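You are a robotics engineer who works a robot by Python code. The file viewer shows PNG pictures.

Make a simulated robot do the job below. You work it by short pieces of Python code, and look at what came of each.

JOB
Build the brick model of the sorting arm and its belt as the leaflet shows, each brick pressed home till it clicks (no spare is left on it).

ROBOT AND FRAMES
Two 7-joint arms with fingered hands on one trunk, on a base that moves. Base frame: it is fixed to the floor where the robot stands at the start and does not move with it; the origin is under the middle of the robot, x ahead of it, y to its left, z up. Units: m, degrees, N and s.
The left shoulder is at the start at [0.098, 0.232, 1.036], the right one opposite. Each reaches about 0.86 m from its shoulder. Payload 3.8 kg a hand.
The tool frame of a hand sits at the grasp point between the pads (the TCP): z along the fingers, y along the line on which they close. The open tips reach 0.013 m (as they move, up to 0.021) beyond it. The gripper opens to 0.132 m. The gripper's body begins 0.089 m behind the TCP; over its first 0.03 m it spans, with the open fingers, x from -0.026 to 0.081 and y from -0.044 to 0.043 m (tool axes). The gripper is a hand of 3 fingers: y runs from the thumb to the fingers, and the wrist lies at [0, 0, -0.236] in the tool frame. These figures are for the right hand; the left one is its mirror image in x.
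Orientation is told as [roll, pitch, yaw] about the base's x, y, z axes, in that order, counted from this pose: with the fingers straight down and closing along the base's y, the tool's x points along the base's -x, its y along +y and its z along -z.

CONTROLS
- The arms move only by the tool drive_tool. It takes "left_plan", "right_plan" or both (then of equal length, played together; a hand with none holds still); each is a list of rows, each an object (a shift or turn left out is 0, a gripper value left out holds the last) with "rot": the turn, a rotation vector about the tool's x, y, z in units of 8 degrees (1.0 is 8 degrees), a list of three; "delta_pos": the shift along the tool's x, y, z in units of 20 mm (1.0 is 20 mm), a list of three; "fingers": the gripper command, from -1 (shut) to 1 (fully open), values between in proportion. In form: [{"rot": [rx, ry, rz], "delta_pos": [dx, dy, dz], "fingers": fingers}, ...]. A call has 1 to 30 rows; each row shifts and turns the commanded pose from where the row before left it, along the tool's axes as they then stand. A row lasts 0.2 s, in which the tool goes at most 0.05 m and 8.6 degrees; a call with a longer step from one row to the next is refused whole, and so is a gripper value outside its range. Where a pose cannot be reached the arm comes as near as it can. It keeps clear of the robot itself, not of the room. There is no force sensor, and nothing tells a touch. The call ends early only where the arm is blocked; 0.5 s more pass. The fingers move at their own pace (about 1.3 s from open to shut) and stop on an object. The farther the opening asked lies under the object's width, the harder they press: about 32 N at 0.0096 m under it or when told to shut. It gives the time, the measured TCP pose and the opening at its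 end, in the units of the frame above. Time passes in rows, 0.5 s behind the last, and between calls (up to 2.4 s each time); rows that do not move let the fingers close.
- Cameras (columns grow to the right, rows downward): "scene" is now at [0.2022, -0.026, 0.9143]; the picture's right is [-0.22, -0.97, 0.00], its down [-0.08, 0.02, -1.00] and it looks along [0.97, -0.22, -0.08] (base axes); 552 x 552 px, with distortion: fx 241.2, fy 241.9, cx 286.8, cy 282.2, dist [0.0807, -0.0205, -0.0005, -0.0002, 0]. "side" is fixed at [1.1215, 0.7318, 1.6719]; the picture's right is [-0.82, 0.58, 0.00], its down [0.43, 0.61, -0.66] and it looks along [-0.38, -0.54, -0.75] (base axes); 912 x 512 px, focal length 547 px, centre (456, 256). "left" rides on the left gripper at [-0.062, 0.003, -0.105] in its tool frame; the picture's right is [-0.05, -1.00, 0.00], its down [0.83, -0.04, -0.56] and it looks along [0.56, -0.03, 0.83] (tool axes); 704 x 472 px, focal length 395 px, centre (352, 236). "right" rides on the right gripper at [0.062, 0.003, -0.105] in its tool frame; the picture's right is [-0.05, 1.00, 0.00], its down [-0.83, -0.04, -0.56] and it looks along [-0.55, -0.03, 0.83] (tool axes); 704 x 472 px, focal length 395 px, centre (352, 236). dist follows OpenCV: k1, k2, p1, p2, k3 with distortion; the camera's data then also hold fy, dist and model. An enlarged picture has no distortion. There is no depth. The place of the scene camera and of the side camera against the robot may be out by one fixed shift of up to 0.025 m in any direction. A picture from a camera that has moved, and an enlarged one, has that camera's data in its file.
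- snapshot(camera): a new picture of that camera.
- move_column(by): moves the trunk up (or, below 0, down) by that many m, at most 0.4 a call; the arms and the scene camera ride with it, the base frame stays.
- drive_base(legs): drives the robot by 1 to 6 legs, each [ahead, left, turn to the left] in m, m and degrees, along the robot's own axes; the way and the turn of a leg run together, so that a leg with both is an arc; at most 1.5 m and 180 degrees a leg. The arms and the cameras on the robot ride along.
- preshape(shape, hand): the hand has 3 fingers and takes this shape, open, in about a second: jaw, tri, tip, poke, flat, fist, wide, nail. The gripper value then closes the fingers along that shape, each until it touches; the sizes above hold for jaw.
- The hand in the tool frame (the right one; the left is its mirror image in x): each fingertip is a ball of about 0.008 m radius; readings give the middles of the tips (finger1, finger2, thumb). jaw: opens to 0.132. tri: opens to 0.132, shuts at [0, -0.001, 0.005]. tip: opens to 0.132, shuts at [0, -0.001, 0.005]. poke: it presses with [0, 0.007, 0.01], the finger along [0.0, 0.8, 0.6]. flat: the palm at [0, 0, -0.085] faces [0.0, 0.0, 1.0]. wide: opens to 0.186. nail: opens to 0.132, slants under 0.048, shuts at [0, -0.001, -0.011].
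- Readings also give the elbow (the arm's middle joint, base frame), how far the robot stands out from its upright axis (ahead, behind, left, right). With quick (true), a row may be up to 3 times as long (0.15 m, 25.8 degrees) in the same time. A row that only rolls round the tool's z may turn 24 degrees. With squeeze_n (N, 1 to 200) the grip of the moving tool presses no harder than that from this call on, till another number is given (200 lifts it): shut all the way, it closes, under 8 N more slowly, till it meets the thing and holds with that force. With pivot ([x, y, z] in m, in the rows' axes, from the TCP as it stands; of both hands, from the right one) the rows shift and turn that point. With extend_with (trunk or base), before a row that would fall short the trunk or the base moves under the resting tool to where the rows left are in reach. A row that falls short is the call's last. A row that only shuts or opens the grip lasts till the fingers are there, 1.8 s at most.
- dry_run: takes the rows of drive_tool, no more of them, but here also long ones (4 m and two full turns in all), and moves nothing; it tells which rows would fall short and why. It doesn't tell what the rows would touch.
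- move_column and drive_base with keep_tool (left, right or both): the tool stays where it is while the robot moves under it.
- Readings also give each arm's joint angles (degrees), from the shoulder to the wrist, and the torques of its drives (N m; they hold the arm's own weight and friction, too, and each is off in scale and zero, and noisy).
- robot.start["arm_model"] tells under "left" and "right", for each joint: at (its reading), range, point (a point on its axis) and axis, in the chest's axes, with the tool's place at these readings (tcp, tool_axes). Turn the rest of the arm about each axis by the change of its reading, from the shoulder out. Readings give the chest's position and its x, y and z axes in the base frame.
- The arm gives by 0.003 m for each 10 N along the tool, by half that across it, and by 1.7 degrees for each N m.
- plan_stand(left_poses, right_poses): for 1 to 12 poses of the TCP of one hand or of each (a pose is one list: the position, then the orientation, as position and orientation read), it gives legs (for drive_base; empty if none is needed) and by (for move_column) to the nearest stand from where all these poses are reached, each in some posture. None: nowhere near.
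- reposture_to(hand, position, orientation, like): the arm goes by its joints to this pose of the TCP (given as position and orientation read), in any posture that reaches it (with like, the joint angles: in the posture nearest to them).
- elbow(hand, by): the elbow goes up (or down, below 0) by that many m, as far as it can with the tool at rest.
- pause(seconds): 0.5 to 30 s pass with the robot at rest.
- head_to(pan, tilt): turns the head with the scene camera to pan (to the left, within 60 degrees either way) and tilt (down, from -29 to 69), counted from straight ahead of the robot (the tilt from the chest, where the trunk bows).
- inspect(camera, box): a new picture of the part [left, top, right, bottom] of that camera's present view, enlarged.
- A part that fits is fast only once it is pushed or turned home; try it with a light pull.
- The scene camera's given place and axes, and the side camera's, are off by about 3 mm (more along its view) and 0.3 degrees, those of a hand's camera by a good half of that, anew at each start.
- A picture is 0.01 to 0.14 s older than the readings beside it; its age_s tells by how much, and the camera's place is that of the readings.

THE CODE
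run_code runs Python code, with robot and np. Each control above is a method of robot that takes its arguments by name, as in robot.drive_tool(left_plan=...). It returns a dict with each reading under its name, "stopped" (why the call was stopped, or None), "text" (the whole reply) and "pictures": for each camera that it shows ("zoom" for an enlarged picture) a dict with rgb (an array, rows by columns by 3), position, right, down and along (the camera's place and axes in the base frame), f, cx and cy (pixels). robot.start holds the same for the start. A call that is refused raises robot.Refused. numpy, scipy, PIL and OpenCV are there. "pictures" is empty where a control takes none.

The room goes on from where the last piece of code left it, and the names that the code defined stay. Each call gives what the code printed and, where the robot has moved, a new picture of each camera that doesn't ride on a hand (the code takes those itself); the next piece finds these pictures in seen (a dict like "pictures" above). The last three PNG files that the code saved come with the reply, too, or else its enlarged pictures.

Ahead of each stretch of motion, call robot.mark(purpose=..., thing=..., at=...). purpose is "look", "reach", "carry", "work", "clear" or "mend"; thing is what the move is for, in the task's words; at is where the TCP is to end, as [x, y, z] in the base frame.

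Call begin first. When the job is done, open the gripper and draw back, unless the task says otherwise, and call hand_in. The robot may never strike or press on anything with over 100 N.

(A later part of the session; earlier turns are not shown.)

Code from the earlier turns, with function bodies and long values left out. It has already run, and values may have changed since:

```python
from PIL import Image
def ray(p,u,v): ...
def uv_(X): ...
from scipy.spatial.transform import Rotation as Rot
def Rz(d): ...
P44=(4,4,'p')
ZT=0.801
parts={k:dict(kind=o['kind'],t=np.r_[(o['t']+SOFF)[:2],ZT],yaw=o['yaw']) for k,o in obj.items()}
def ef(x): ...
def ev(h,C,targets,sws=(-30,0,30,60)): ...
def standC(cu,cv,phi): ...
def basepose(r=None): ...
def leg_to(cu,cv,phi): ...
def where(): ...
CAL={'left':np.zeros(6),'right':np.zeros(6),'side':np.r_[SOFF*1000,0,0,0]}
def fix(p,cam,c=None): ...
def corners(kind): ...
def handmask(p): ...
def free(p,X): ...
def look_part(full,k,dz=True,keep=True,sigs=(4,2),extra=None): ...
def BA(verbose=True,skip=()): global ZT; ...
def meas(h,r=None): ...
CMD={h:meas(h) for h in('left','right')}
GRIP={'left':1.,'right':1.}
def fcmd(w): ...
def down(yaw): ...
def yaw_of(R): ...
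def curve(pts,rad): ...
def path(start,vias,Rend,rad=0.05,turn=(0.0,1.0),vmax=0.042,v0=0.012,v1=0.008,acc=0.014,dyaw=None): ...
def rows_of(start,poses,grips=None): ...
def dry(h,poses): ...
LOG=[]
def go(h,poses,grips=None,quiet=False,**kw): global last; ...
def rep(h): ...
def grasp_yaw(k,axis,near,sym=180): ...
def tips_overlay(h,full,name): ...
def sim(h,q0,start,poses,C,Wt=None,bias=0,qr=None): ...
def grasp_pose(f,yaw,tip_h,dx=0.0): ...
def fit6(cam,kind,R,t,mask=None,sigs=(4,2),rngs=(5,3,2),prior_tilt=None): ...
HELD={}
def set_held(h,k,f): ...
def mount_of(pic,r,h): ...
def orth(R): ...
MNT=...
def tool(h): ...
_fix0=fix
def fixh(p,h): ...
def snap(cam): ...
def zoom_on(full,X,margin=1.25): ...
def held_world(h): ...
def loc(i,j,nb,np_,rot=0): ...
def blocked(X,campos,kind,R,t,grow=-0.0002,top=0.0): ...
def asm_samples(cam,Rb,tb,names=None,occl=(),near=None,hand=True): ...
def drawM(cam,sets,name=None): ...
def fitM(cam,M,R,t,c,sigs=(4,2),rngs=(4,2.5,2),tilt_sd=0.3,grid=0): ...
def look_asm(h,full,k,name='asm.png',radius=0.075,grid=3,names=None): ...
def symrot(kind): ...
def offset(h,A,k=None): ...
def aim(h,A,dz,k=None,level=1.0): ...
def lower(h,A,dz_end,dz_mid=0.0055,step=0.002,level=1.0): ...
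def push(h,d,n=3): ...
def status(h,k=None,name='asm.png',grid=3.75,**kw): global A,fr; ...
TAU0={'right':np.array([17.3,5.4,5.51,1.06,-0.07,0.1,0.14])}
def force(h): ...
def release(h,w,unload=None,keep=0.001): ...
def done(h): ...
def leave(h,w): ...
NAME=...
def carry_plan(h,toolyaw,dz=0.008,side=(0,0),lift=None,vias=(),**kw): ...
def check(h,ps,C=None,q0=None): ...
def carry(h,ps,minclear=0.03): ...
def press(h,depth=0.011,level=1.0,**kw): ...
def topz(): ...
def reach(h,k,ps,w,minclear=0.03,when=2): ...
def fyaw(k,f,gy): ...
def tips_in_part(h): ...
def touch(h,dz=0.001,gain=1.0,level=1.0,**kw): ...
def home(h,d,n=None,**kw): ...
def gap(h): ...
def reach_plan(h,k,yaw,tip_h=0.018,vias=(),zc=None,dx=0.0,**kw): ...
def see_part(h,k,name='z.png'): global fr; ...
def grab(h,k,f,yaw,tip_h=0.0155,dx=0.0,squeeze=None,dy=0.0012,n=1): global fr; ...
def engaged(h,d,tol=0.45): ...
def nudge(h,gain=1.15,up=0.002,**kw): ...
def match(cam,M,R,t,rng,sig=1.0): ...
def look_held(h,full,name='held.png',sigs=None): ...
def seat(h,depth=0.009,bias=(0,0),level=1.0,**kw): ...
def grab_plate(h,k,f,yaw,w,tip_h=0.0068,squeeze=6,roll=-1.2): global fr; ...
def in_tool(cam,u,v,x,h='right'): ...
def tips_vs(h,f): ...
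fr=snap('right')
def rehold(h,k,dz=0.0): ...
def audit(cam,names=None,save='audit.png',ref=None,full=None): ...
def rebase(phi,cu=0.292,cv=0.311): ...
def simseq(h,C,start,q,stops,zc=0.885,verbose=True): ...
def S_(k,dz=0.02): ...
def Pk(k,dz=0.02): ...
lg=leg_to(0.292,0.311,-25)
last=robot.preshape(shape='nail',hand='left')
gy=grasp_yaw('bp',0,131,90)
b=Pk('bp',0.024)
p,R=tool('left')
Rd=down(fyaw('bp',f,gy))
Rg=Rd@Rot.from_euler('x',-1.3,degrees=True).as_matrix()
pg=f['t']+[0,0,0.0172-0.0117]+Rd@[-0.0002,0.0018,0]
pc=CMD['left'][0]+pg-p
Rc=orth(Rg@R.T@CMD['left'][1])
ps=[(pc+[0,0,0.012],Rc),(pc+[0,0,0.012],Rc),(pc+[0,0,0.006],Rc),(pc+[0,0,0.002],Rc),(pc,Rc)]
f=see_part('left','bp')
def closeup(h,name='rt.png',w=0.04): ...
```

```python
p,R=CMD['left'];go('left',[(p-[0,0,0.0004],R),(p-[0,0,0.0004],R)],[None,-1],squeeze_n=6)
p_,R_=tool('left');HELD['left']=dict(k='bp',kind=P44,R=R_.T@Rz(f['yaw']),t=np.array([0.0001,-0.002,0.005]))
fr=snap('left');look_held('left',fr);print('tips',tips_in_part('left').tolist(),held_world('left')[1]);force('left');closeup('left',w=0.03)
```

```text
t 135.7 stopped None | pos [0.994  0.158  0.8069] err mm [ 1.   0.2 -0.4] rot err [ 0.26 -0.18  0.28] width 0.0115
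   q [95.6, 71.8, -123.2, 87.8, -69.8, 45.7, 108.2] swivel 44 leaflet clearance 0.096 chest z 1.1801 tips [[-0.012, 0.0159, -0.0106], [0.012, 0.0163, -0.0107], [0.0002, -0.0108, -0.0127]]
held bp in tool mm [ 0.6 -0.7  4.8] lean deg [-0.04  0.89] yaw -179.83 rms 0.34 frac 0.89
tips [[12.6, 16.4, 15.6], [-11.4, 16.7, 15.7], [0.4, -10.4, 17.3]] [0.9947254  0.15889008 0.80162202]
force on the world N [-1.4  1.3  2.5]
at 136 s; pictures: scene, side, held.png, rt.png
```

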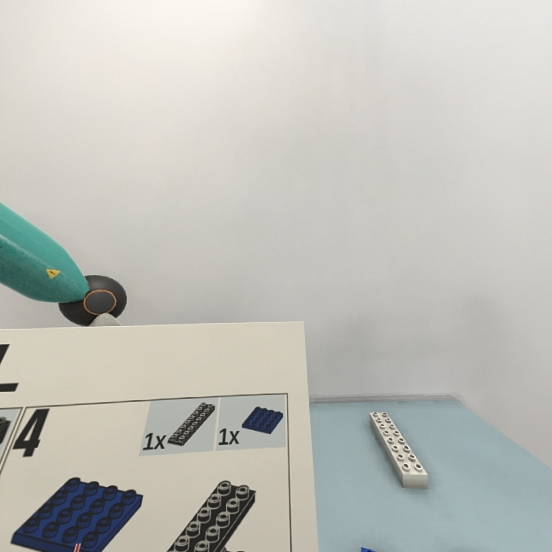

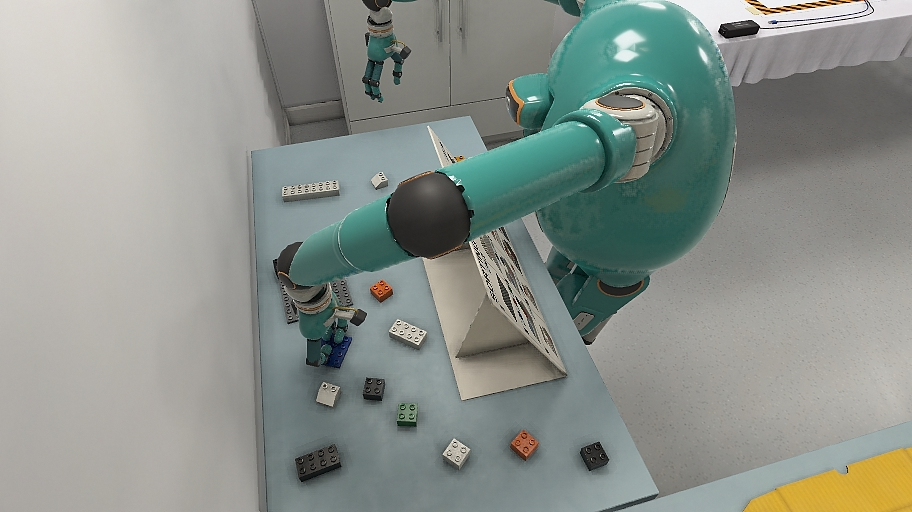

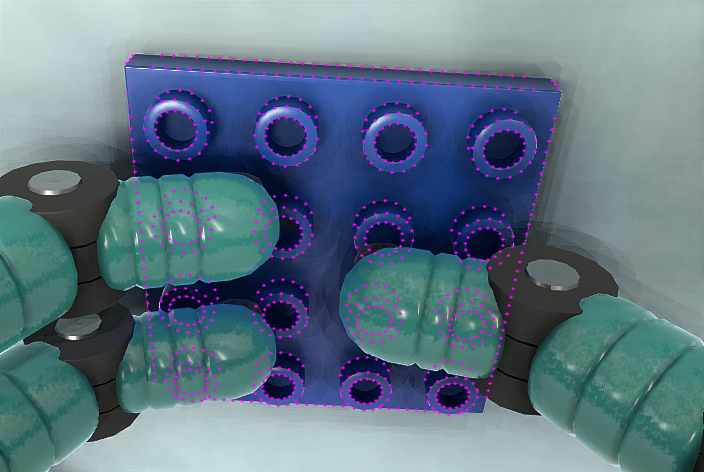

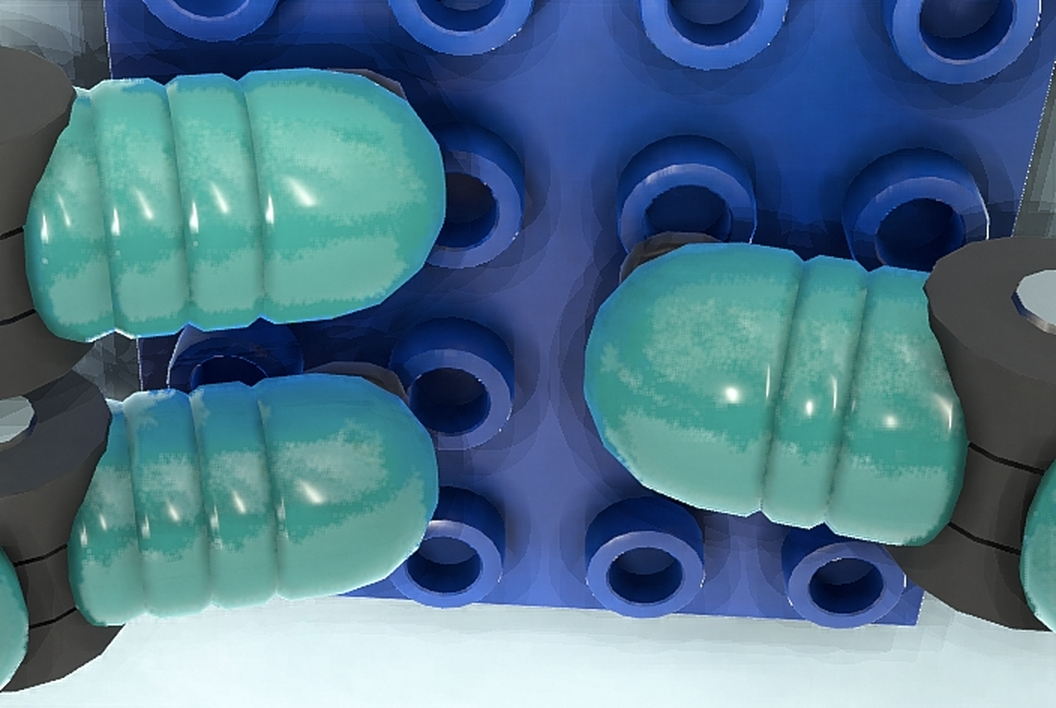

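```python
fr=snap('left');look_held('left',fr,None);closeup('left',w=0.03)
sdp=snap('side');z=zoom_on(sdp,meas('left')[0]+np.array([[.03,.03,0],[-.03,-.03,0]]))
Image.fromarray(z['rgb'][110:380,300:620]).resize((960,810),Image.LANCZOS).save('s.png')
```

```text
held bp in tool mm [ 0.6 -0.7  4.8] lean deg [-0.05  0.91] yaw -179.85 rms 0.33 frac 0.90
at 136 s; pictures: rt.png, s.png
```

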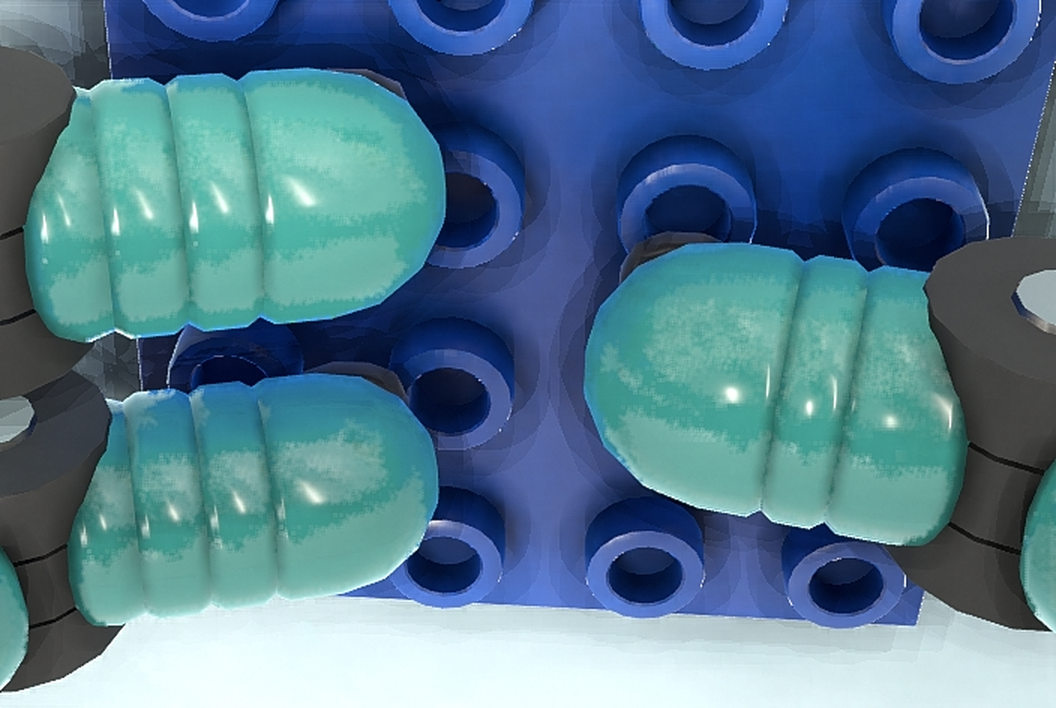

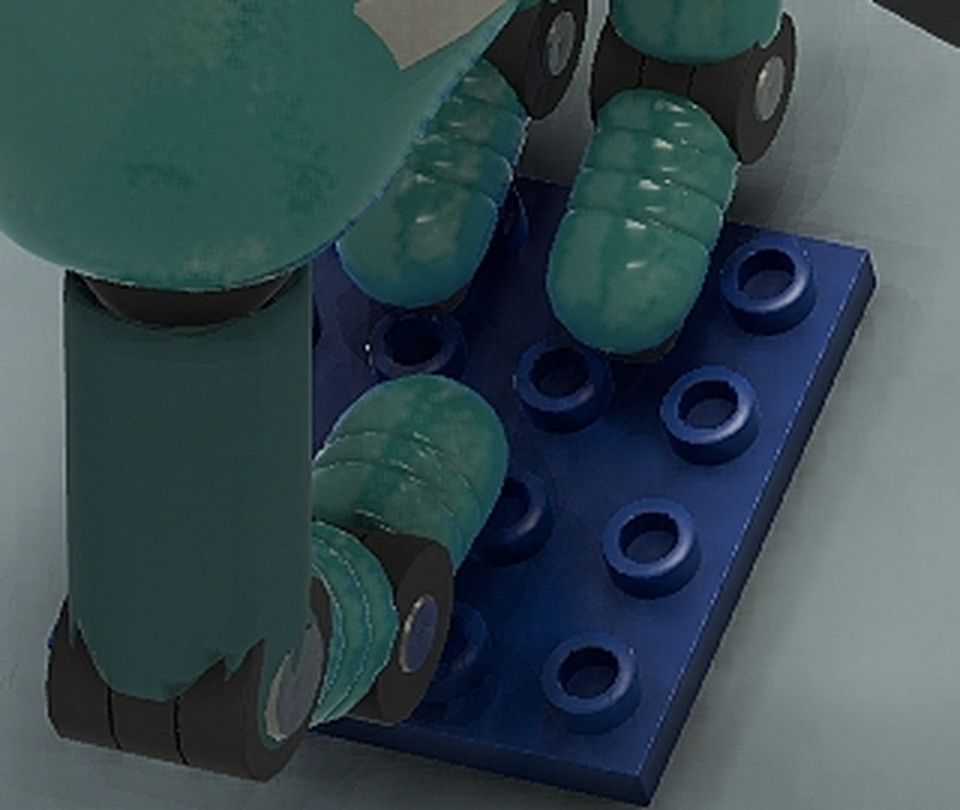

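```python
p,R=CMD['left']
robot.mark(purpose='carry',thing=NAME['bp'],at=list(map(float,S_('bp',0.005))))
go('left',[(p+[0,0,0.002],R),(p+[0,0,0.006],R)])
fr=snap('left')
try: look_held('left',fr)
except AssertionError as e: print(e)
print('tips',tips_in_part('left').tolist(),held_world('left')[1]);closeup('left',w=0.03)
```

```text
t 136.6 stopped None | pos [0.9913 0.1584 0.8135] err mm [-1.7  0.6  0.2] rot err [ 0.18 -0.25  0.28] width 0.0042
   q [96.4, 72.5, -123.2, 88.7, -70.0, 46.3, 108.6] swivel 44 leaflet clearance 0.099 chest z 1.1801 tips [[-0.0115, 0.0133, -0.0105], [0.0126, 0.0115, -0.011], [0.0005, -0.0057, -0.012]]
held bp in tool mm [-1.7 -0.8  7. ] lean deg [ 1.18 -0.05] yaw -179.56 rms 0.45 frac 0.48
held fit doubtful
tips [[10.0, 14.2, 17.3], [-14.1, 12.2, 18.3], [-1.8, -4.9, 19.1]] [0.99099483 0.16004548 0.80616474]
at 137 s; pictures: scene, side, held.png, rt.png
```

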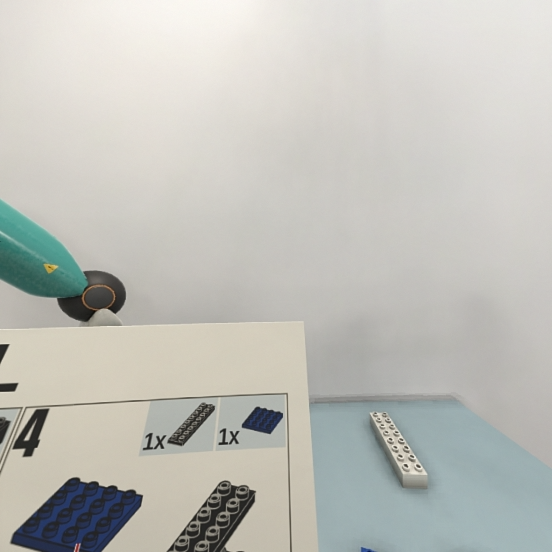

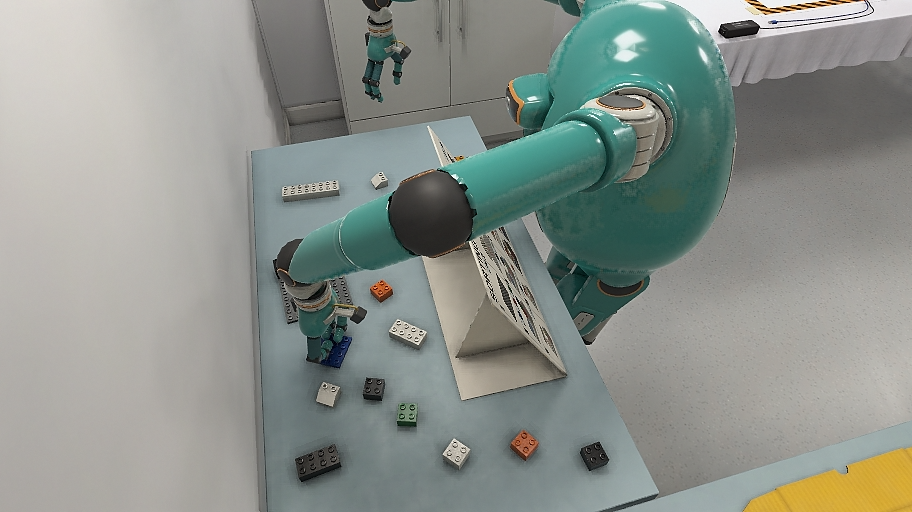

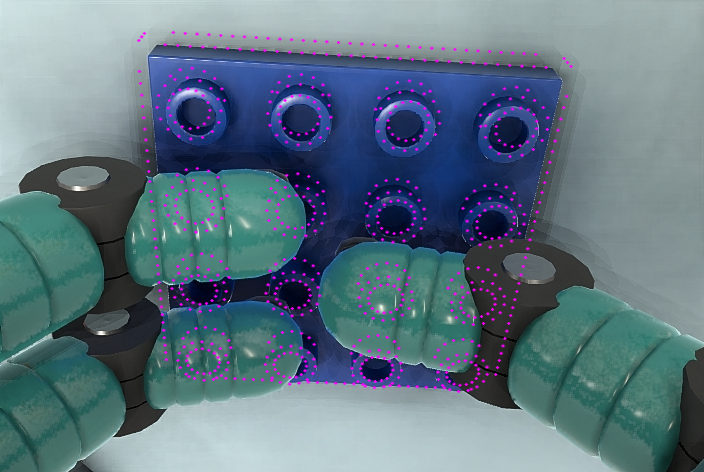

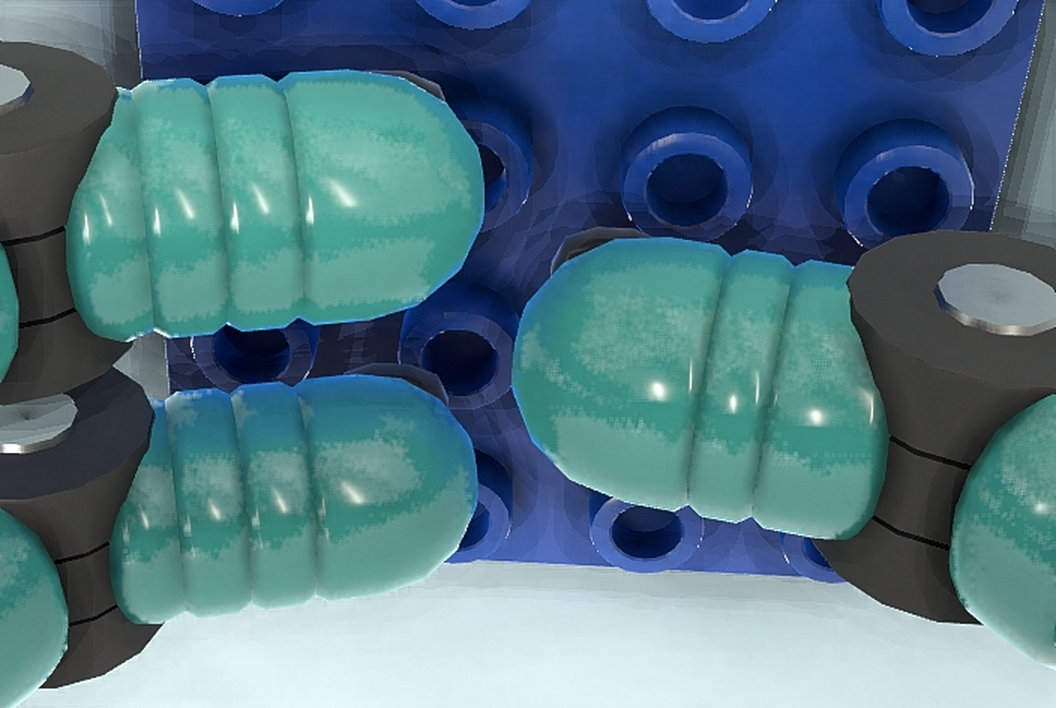

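```python
HELD.pop('left');parts['bp']=dict(kind=P44,t=np.array([0.9947,0.1589,ZT]),yaw=f['yaw'])
f=see_part('left','bp',None);gy=grasp_yaw('bp',0,131,90)-45+f['yaw']-parts['bp']['yaw'];print(gy)
def stud_pose(f,z):
    p,R=tool('left');Rd=down(gy);Rg=Rd@Rot.from_euler('x',-1.6,degrees=True).as_matrix()
    pg=f['t']+[0,0,z]+Rd@[0,0.0062,0];return CMD['left'][0]+pg-p,orth(Rg@R.T@CMD['left'][1])
pc,Rc=stud_pose(f,0.013);p,R=CMD['left']
ps=[(p+[0,0,0.004],R)];ps+=path(ps[0],[pc+[0,0,0.003],pc],Rc,rad=0.003,turn=(0,0.9),v0=0.004,v1=0.004);print(len(ps))
robot.mark(purpose='mend',thing=NAME['bp'],at=list(map(float,pc)))
go('left',ps,[fcmd(0.042)]+[None]*(len(ps)-1),squeeze_n=200)
f=see_part('left','bp');TAU0['left']=np.array(last['left_joint torques'])
def tips_diag(f):
    p_,R_=tool('left');Rd=down(gy);print('tips, diagonal frame',[((Rd.T@(p_+R_@np.array(t)-f['t']))*[1,1,-1]*1000).round(1).tolist() for t in last['left_fingertips']])
tips_diag(f)
```

```text
seen bp [-1.4 -1.   0.2] yaw 0.13 rms 0.41 frac 0.85 in tool [ 1.4 -1.3 11.2]
85.73384435307656
7
t 138.5 stopped None | pos [0.9871 0.1584 0.8153] err mm [-1.5  0.5  0.2] rot err [-0.12  0.08  0.08] width 0.041
   q [92.7, 73.5, -116.8, 88.5, -72.2, 50.9, 63.9] swivel 39 leaflet clearance 0.092 chest z 1.1801 tips [[-0.012, 0.0293, -0.0105], [0.0119, 0.0292, -0.011], [0.0001, -0.03, -0.0128]]
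seen bp [-0.1 -0.3  0.5] yaw 0.09 rms 0.22 frac 0.94 in tool [-0.7 -8.1 12.3]
tips, diagonal frame [[-11.5, 36.6, 24.0], [12.4, 36.5, 24.6], [0.8, -22.7, 24.4]]
at 138 s; pictures: scene, side, z.png
```

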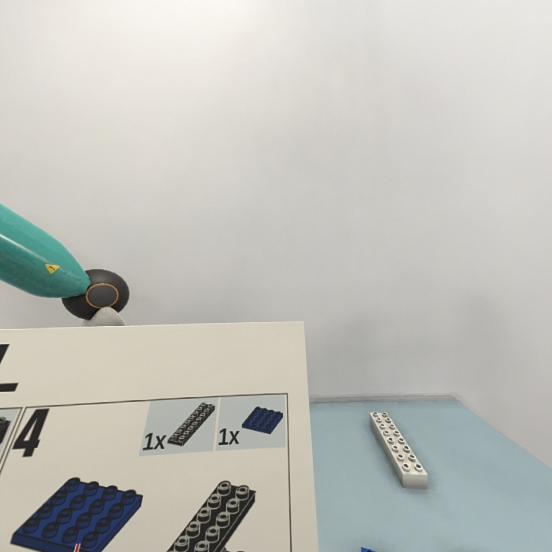

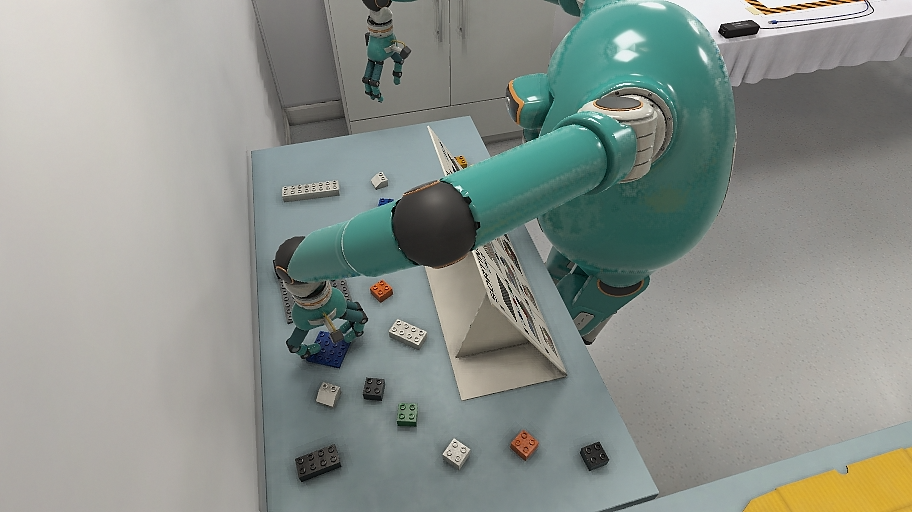

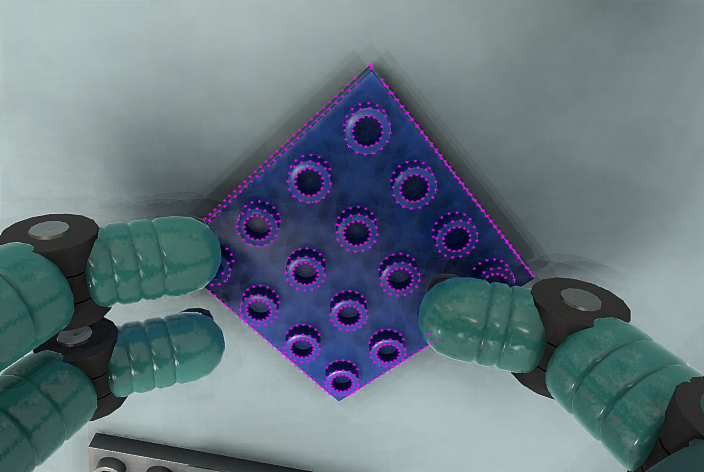

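```python
p,R=CMD['left'];sh=down(gy)@[-0.0003,-0.001,0]
ps=[(p+sh-[0,0,0.004],R),(p+sh-[0,0,0.0082],R),(p+sh-[0,0,0.0082],R),(p+sh-[0,0,0.0082],R)]
go('left',ps,[None,None,None,-1],squeeze_n=7)
p_,R_=tool('left');HELD['left']=dict(k='bp',kind=P44,R=R_.T@Rz(f['yaw']),t=np.array([-0.0004,-0.0065,0.0045]))
fr=snap('left');look_held('left',fr);Rw,tw=held_world('left');tips_diag(dict(t=tw));print(tw);force('left');closeup('left',w=0.035)
```

```text
t 140.2 stopped None | pos [0.9892 0.1576 0.8064] err mm [-0.4 -0.5 -0.5] rot err [-0.03  0.07  0.18] width 0.0333
   q [91.6, 72.7, -116.7, 87.6, -72.2, 50.0, 63.8] swivel 40 leaflet clearance 0.088 chest z 1.1801 tips [[-0.0122, 0.0215, -0.0124], [0.0117, 0.0227, -0.0124], [-0.0005, -0.0243, -0.0133]]
held bp in tool mm [-0.4 -1.7  4.2] lean deg [-0.26  1.7 ] yaw 134.26 rms 0.24 frac 0.94
tips, diagonal frame [[-11.8, 22.7, 17.4], [12.1, 23.9, 17.4], [-0.0, -23.1, 16.8]]
[0.9899766  0.15855995 0.80233779]
force on the world N [ 1.2 -0.7 -2.4]
at 141 s; pictures: scene, side, held.png, rt.png
```

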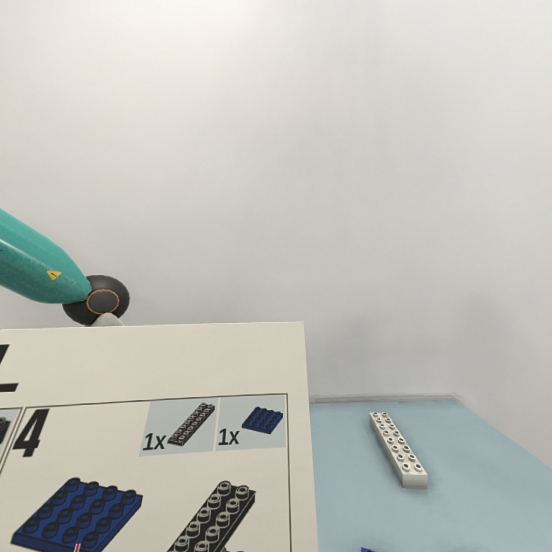

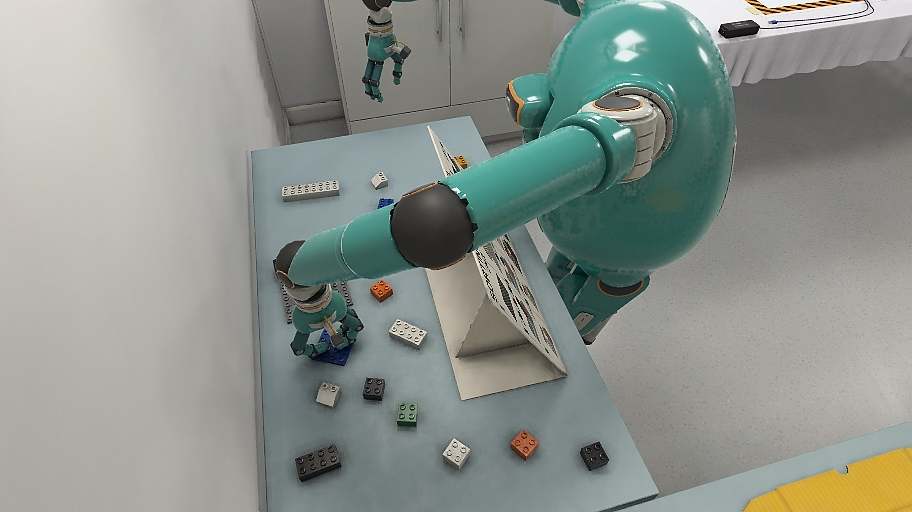

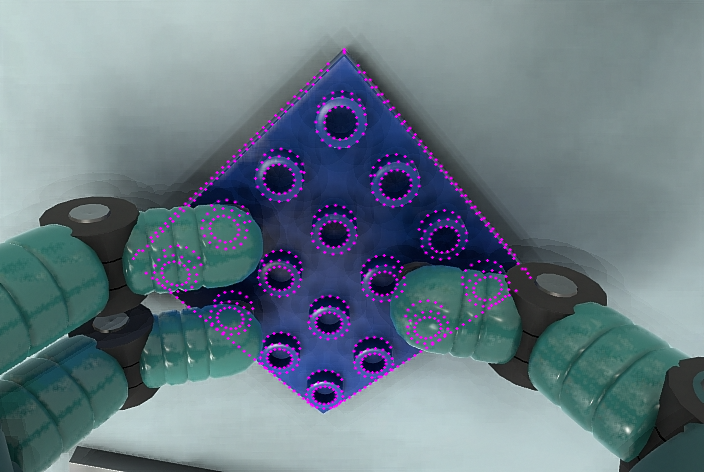

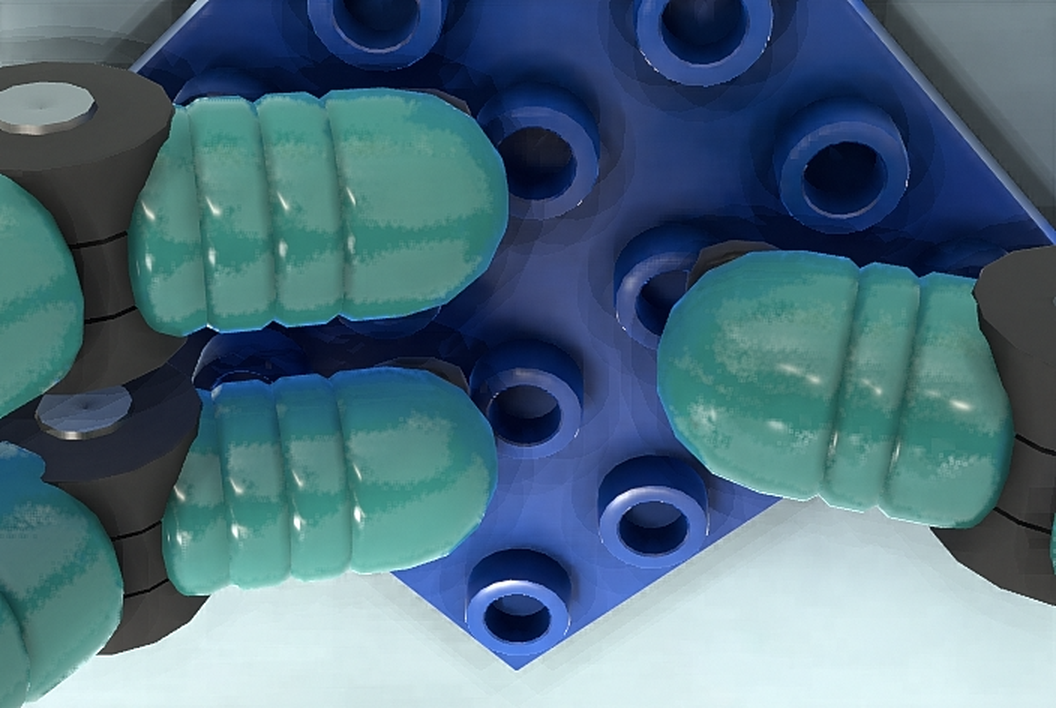

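```python
Rw,tw=held_world('left');HELD.pop('left');parts['bp']=dict(kind=P44,t=np.r_[tw[:2],ZT],yaw=np.degrees(np.arctan2(Rw[1,0],Rw[0,0])))
gy=grasp_yaw('bp',0,131,90);p,R=CMD['left'];c=np.r_[tw[:2],ZT+0.029]
ps=[(p+[0,0,0.006],R),(p+[0,0,0.016],R)];ps+=path(ps[-1],[c],down(gy),turn=(0,1),v0=0.004,v1=0.004)
robot.mark(purpose='mend',thing=NAME['bp'],at=list(map(float,c)))
gs=[None]*len(ps);gs[2]=fcmd(0.056)
go('left',ps,gs,squeeze_n=200)
f=see_part('left','bp');tips_vs('left',f);Image.fromarray(fr['rgb']).save('l.png')
```

```text
t 143.3 stopped None | pos [0.9892 0.1584 0.8304] err mm [-0.8 -0.2  0.6] rot err [0.   0.   0.63] width 0.0547
   q [98.1, 73.8, -122.5, 90.9, -72.1, 48.8, 112.0] swivel 42 leaflet clearance 0.106 chest z 1.1806 tips [[-0.0126, 0.0361, -0.0062], [0.0131, 0.0354, -0.0066], [0.0001, -0.037, -0.0051]]
seen bp [-3.9  0.7 -0.2] yaw 0.18 rms 0.26 frac 0.98 in tool [-2.8  2.2 28. ]
tips against part [[9.6, 34.0, 34.2], [-16.0, 33.1, 34.6], [-2.6, -39.2, 33.0]]
at 143 s; pictures: scene, side, z.png, l.png
```

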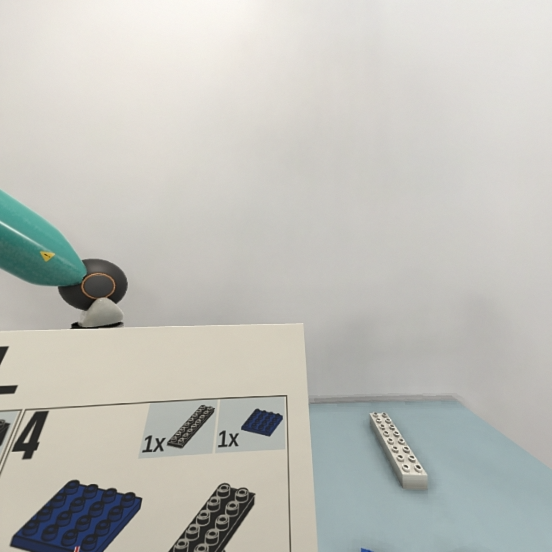

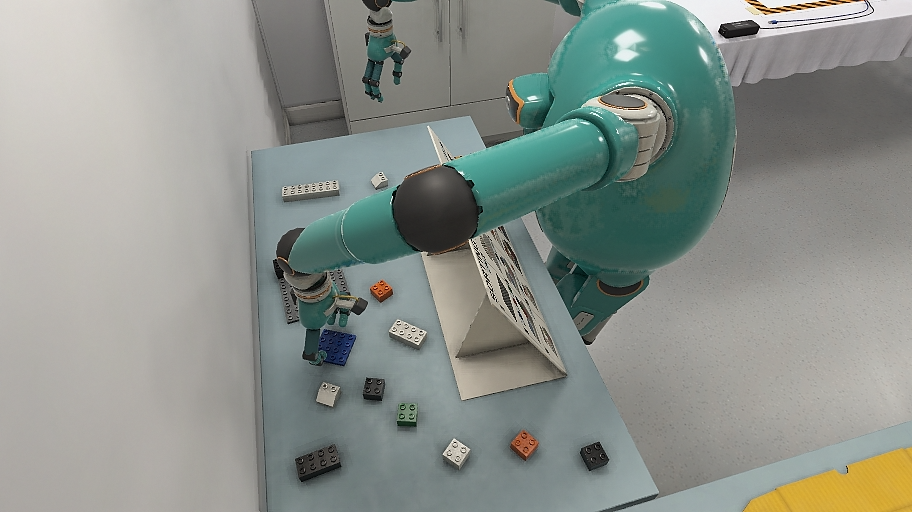

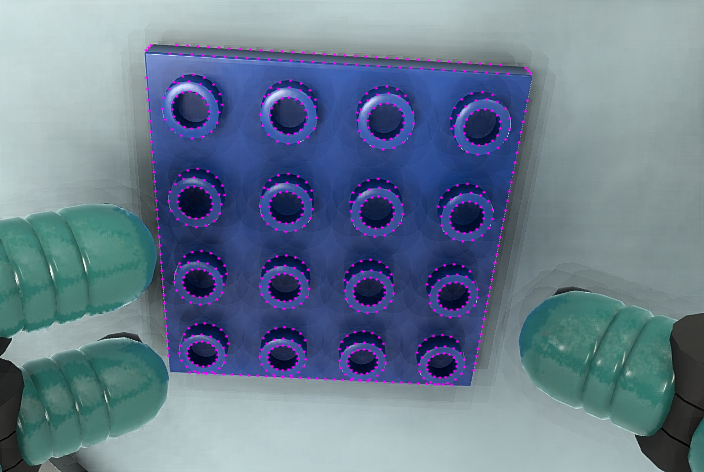

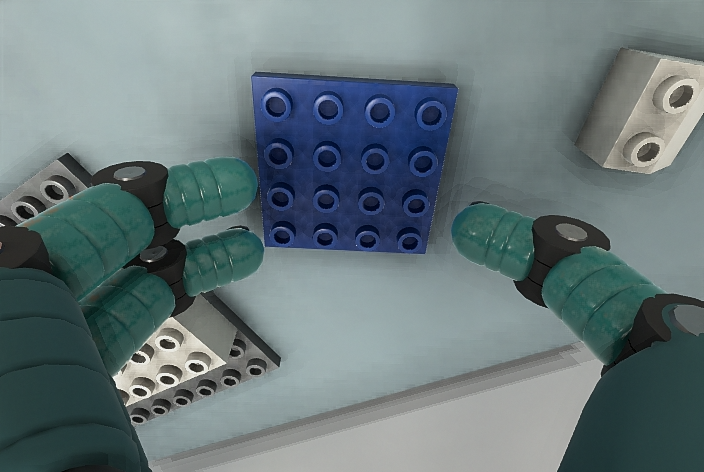

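```python
def cam_tool(h):
    c=_fix0(dict(position=MNT[h][0],right=MNT[h][1][:,0],down=MNT[h][1][:,1],along=MNT[h][1][:,2],f=394.7,cx=352.,cy=236.),h);return c
def onx(c,u,v,x):
    d=ray(c,u,v);return (c['position']+d*(x-c['position'][0])/d[0])*1000
cR=cam_tool('right');cL=cam_tool('left')
cases=[('jaw132 f1',cR,(640,164),(13.3,73.3,5.3),1),('jaw86 f1',cR,(592,164),(12.3,51.1,5.4),1),('jaw57 held f1',cR,(541,161),(12.1,35.1,5.7),1),('nail98 f1',cR,(585,163),(11.5,52.9,6.3),1),('nail40 f1',cR,(547,175),(12.2,29,-11.2),1),
 ('jaw132 th',cR,(70,230),(0,-74.9,4.4),1),('jaw86 th',cR,(131,229),(0,-52.6,4.4),1),('jaw57 held th',cR,(172,224),(0.6,-39.1,3.6),1),('nail40 th',cR,(152,228),(0.4,-30,-12.3),1),
 ('L nail32 f1',cL,(166,175),(-11.2,24.2,-11.1),-1),('L nail32 th',cL,(535,227),(0.6,-25.1,-12.5),-1),('L nail55 f1',cL,(128,174),(-12.6,36.1,-6.2),-1),('L nail55 th',cL,(571,232),(0.1,-37,-5.1),-1)]
for hw in (8.5,9.5,10.5):
    print('half width',hw)
    for nm,c,uv,tp,s in cases:
        x=s*((12 if 'f1' in nm else 0)+hw);J=onx(c,*uv,x*1e-3);d=np.array(tp[1:])-J[1:]
        print('  %-14s joint'%nm,J[1:].round(1),'len %.1f slant %.0f'%(np.hypot(*d),np.degrees(np.arctan2(-d[0]*np.sign(tp[1]),d[1]))))
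sdp=snap('side');z=zoom_on(sdp,meas('left')[0]+np.array([[.03,.03,0],[-.03,-.03,0]]))
Image.fromarray(z['rgb'][60:420,280:660]).resize((1140,1080),Image.LANCZOS).save('s.png')
```

```text
half width 8.5
  jaw132 f1      joint [ 68.4 -19.3] len 25.1 slant -11
  jaw86 f1       joint [ 58.  -18.1] len 24.5 slant 16
  jaw57 held f1  joint [ 47.3 -15. ] len 24.1 slant 31
  nail98 f1      joint [ 56.7 -17.3] len 24.0 slant 9
  nail40 f1      joint [ 45.6 -22.8] len 20.3 slant 55
  jaw132 th      joint [-73.2 -17.8] len 22.3 slant -4
  jaw86 th       joint [-56.6 -18.7] len 23.4 slant 10
  jaw57 held th  joint [-46.4 -17. ] len 21.9 slant 20
  nail40 th      joint [-51.1 -18.6] len 22.0 slant 73
  L nail32 f1    joint [ 46.1 -20. ] len 23.6 slant 68
  L nail32 th    joint [-47.  -16.4] len 22.2 slant 80
  L nail55 f1    joint [ 54.7 -20.4] len 23.4 slant 53
  L nail55 th    joint [-55.9 -18.1] len 23.0 slant 55
half width 9.5
  jaw132 f1      joint [ 66.8 -21.4] len 27.5 slant -14
  jaw86 f1       joint [ 56.7 -20.2] len 26.2 slant 12
  jaw57 held f1  joint [ 46.2 -17.3] len 25.5 slant 26
  nail98 f1      joint [ 55.4 -19.5] len 25.9 slant 6
  nail40 f1      joint [ 44.6 -24.8] len 20.7 slant 49
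  jaw132 th      joint [-71.8 -19.5] len 24.1 slant -7
  jaw86 th       joint [-55.4 -20.3] len 24.9 slant 7
  jaw57 held th  joint [-45.5 -18.7] len 23.2 slant 16
  nail40 th      joint [-50.  -20.3] len 21.5 slant 68
  L nail32 f1    joint [ 45.1 -22.1] len 23.6 slant 62
  L nail32 th    joint [-46. -18.] len 21.6 slant 75
  L nail55 f1    joint [ 53.5 -22.4] len 23.8 slant 47
  L nail55 th    joint [-54.8 -19.7] len 23.0 slant 51
half width 10.5
  jaw132 f1      joint [ 65.2 -23.5] len 30.0 slant -16
  jaw86 f1       joint [ 55.3 -22.4] len 28.1 slant 9
  jaw57 held f1  joint [ 45.2 -19.5] len 27.1 slant 22
  nail98 f1      joint [ 54.1 -21.7] len 28.0 slant 2
  nail40 f1      joint [ 43.5 -26.9] len 21.4 slant 43
  jaw132 th      joint [-70.3 -21.1] len 26.0 slant -10
  jaw86 th       joint [-54.3 -21.9] len 26.4 slant 4
  jaw57 held th  joint [-44.5 -20.4] len 24.6 slant 13
  nail40 th      joint [-49.  -21.9] len 21.3 slant 63
  L nail32 f1    joint [ 44.1 -24.1] len 23.7 slant 57
  L nail32 th    joint [-45.1 -19.7] len 21.2 slant 70
  L nail55 f1    joint [ 52.3 -24.5] len 24.4 slant 41
  L nail55 th    joint [-53.7 -21.3] len 23.3 slant 46
at 143 s; pictures: s.png
```

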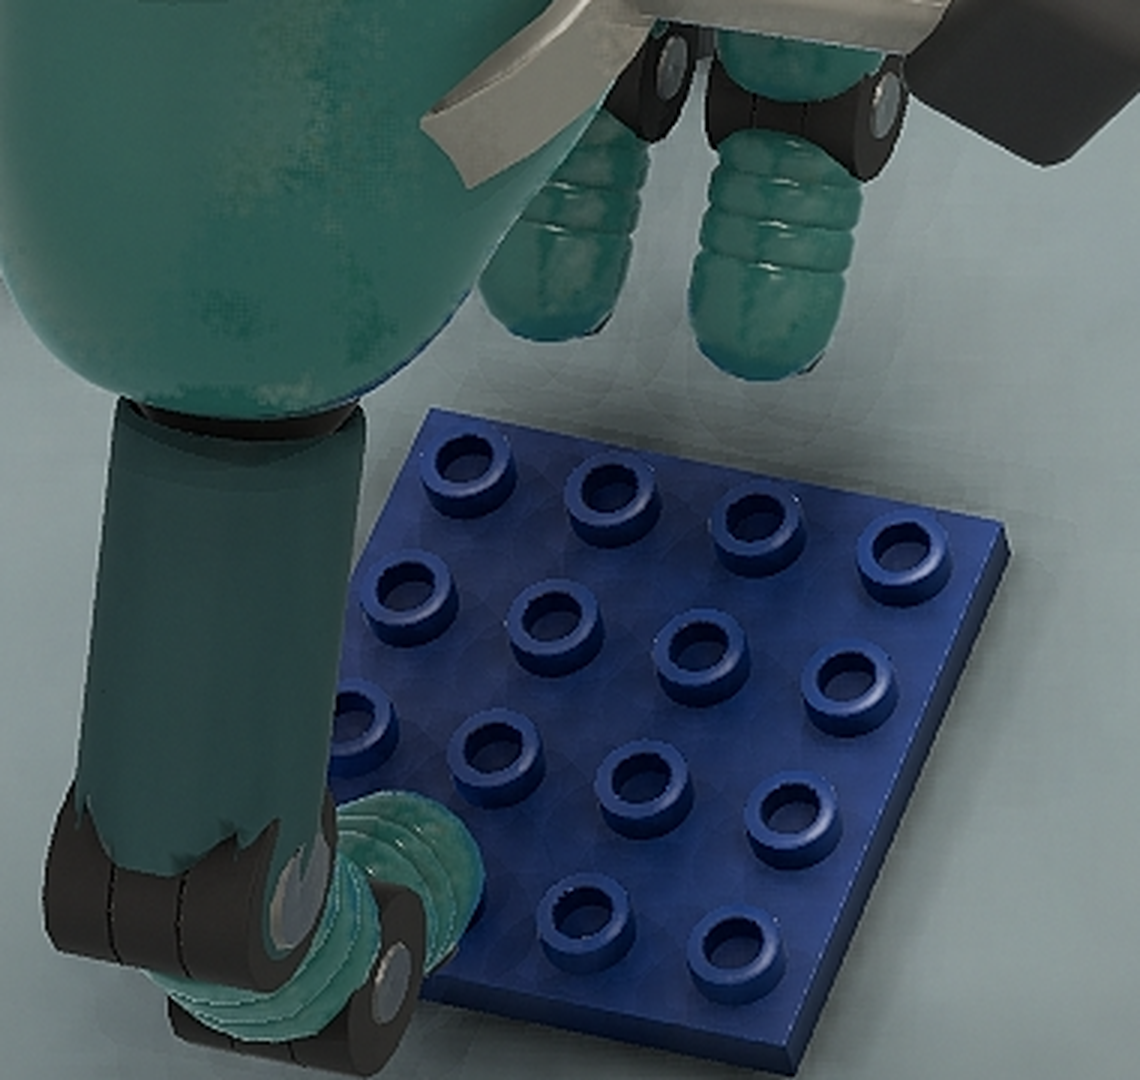

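```python
p,R=CMD['left'];pt,Rt=tool('left');Rd=down(fyaw('bp',f,gy));Rc=orth(Rd@Rt.T@R)
pc=p+(f['t']+[0,0,0.0037]+Rd@[0,0.0006,0])-pt
ps=[(pc+[0,0,z],Rc) for z in(0.016,0.008,0.003,0.0)]
robot.mark(purpose='reach',thing=NAME['bp'],at=list(map(float,pc)))
TAU0['left']=np.array(last['left_joint torques'])
go('left',ps);f=see_part('left','bp');tips_vs('left',f);force('left')
```

```text
t 144.5 stopped None | pos [0.9872 0.1581 0.807 ] err mm [ 1.1 -0.6  1.4] rot err [-0.11  0.08  0.4 ] width 0.0547
   q [96.4, 71.5, -124.4, 89.7, -71.8, 45.2, 111.8] swivel 45 leaflet clearance 0.099 chest z 1.1805 tips [[-0.0126, 0.0361, -0.0062], [0.0124, 0.0364, -0.0053], [0.0001, -0.037, -0.0051]]
seen bp [-3.3  0.1  0.3] yaw 0.13 rms 0.27 frac 0.99 in tool [-0.6 -0.2  4.2]
tips against part [[12.1, 36.2, 10.4], [-12.9, 36.6, 9.6], [-0.7, -36.9, 9.2]]
force on the world N [-1.2  0.1 -0.3]
at 144 s; pictures: scene, side, z.png
```

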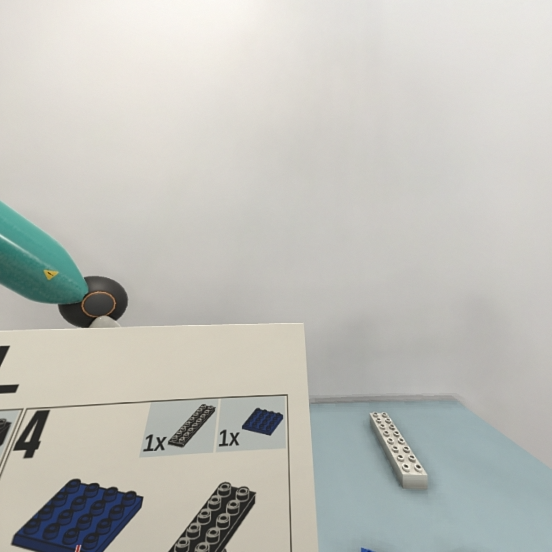

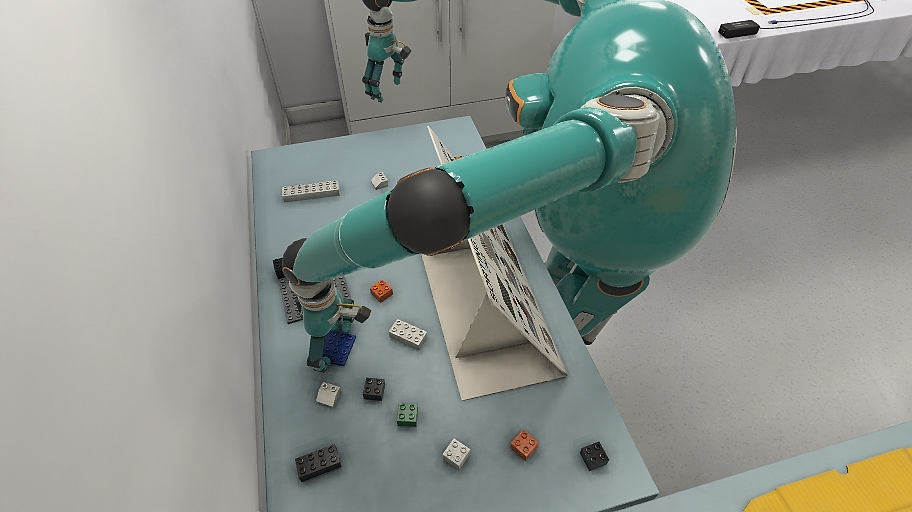

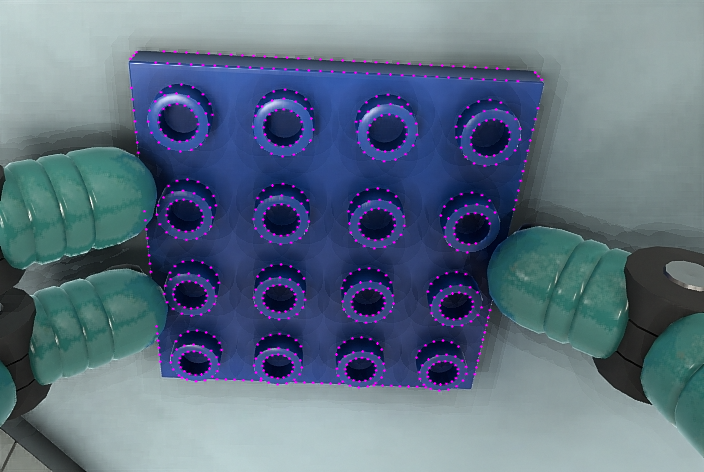

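```python
import inspect as _i
f=see_part('left','bp'); tips_vs('left',f)
print(last['left_opening'] if 'left_opening' in last else [k for k in last.keys()])
from PIL import Image
Image.fromarray(fr['rgb']).save('full.png')
```

```text
seen bp [-3.3  0.1  0.3] yaw 0.13 rms 0.27 frac 0.99 in tool [-0.6 -0.2  4.2]
tips against part [[12.1, 36.2, 10.4], [-12.9, 36.6, 9.6], [-0.7, -36.9, 9.2]]
['stopped', 'text', 'clock', 'left_position', 'left_orientation', 'left_width', 'left_shape', 'left_fingertips', 'left_joint angles', 'left_joint torques', 'left_elbow', 'right_position', 'right_orientation', 'right_width', 'right_shape', 'right_fingertips', 'right_joint angles', 'right_joint torques', 'right_elbow', "left joints allow a turn about the tool's z of", 'trunk travel left (down, up)', 'robot x, y, heading', 'stands out', 'chest position', 'chest axes', 'head pan, tilt', 'pictures']
at 144 s; pictures: z.png, full.png
```

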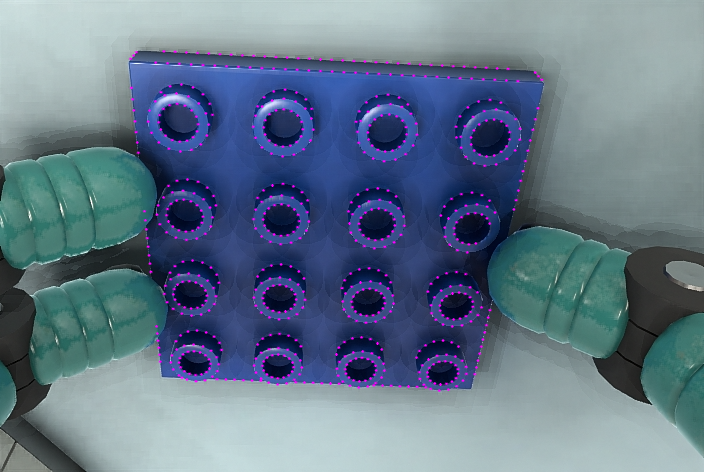

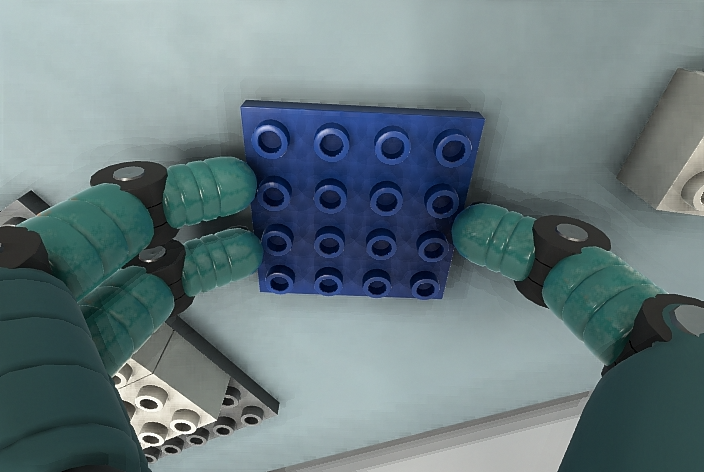

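```python
print(GRIP, last['left_width'], last['left_fingertips'], last['left_position'], CMD['left'][0], tool('left')[0])
for L in LOG[-6:]:
    print(L['h'],len(L['poses']),L['start'][0].round(4),L['poses'][-1][0].round(4))
s=snap('side');p_,R_=tool('left')
z=zoom_on(s,p_+np.array([[0.04,0.06,0.01],[-0.04,-0.06,0.01],[0.04,-0.06,-0.03],[-0.04,0.06,-0.03]])@R_.T,1.2)
Image.fromarray(z['rgb']).save('s1.png')
sc=robot.snapshot(camera='scene')['pictures']['scene']
Image.fromarray(sc['rgb']).save('sc.png')
print(last['text'])
```

```text
{'left': -0.1515151515151515, 'right': 0.06060606060606055} 0.0547 [[-0.0126, 0.0361, -0.0062], [0.0124, 0.0364, -0.0053], [0.0001, -0.037, -0.0051]] [0.9872, 0.1581, 0.807] [0.98607324 0.15873967 0.80557563] [0.98694495 0.15815572 0.80632247]
left 2 [0.993  0.1578 0.8077] [0.993  0.1578 0.8073]
left 2 [0.993  0.1578 0.8073] [0.993  0.1578 0.8133]
left 7 [0.993  0.1578 0.8133] [0.9886 0.1579 0.8151]
left 4 [0.9886 0.1579 0.8151] [0.9896 0.1581 0.8069]
left 8 [0.9896 0.1581 0.8069] [0.99   0.1586 0.8298]
left 4 [0.99   0.1586 0.8298] [0.9861 0.1587 0.8056]
clock: 144.5
left_position: [0.9872, 0.1581, 0.807]
left_orientation: [0.1, 0.0, 131.4]
left_width: 0.0547
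left_shape: nail
left_fingertips: [[-0.0126, 0.0361, -0.0062], [0.0124, 0.0364, -0.0053], [0.0001, -0.037, -0.0051]]
left_joint angles: [96.4, 71.5, -124.4, 89.7, -71.8, 45.2, 111.8]
left_joint torques: [13.54, 4.36, 3.06, -1.39, -0.14, -0.1, 0.14]
left_elbow: [0.8873, 0.3554, 1.2446]
right_position: [0.5347, -0.3986, 0.8961]
right_orientation: [0.3, -0.2, -66.9]
right_width: 0.0705
right_shape: nail
right_fingertips: [[0.0115, 0.0437, 0.0044], [-0.012, 0.044, 0.0041], [-0.0003, -0.0445, 0.0029]]
right_joint angles: [71.8, 62.9, -62.8, 83.3, 85.3, -85.4, -32.5]
right_joint torques: [14.95, 6.72, 6.39, 0.73, -0.02, 0.04, 0.17]
right_elbow: [0.2466, -0.3189, 1.1574]
left joints allow a turn about the tool's z of: [280.0, -70.0]
trunk travel left (down, up): [-0.478, 0.004]
robot x, y, heading: [0.3828, 0.1945, -44.4]
stands out: [0.571, 0.28, 0.547, 0.528]
chest position: [0.3728, 0.2007, 1.1805]
chest axes: [[0.7076, -0.6924, -0.1414], [0.6994, 0.7147, 0.0], [0.1011, -0.0989, 0.9899]]
head pan, tilt: [20.1, 4.0]
at 144 s; pictures: s1.png, sc.png
```

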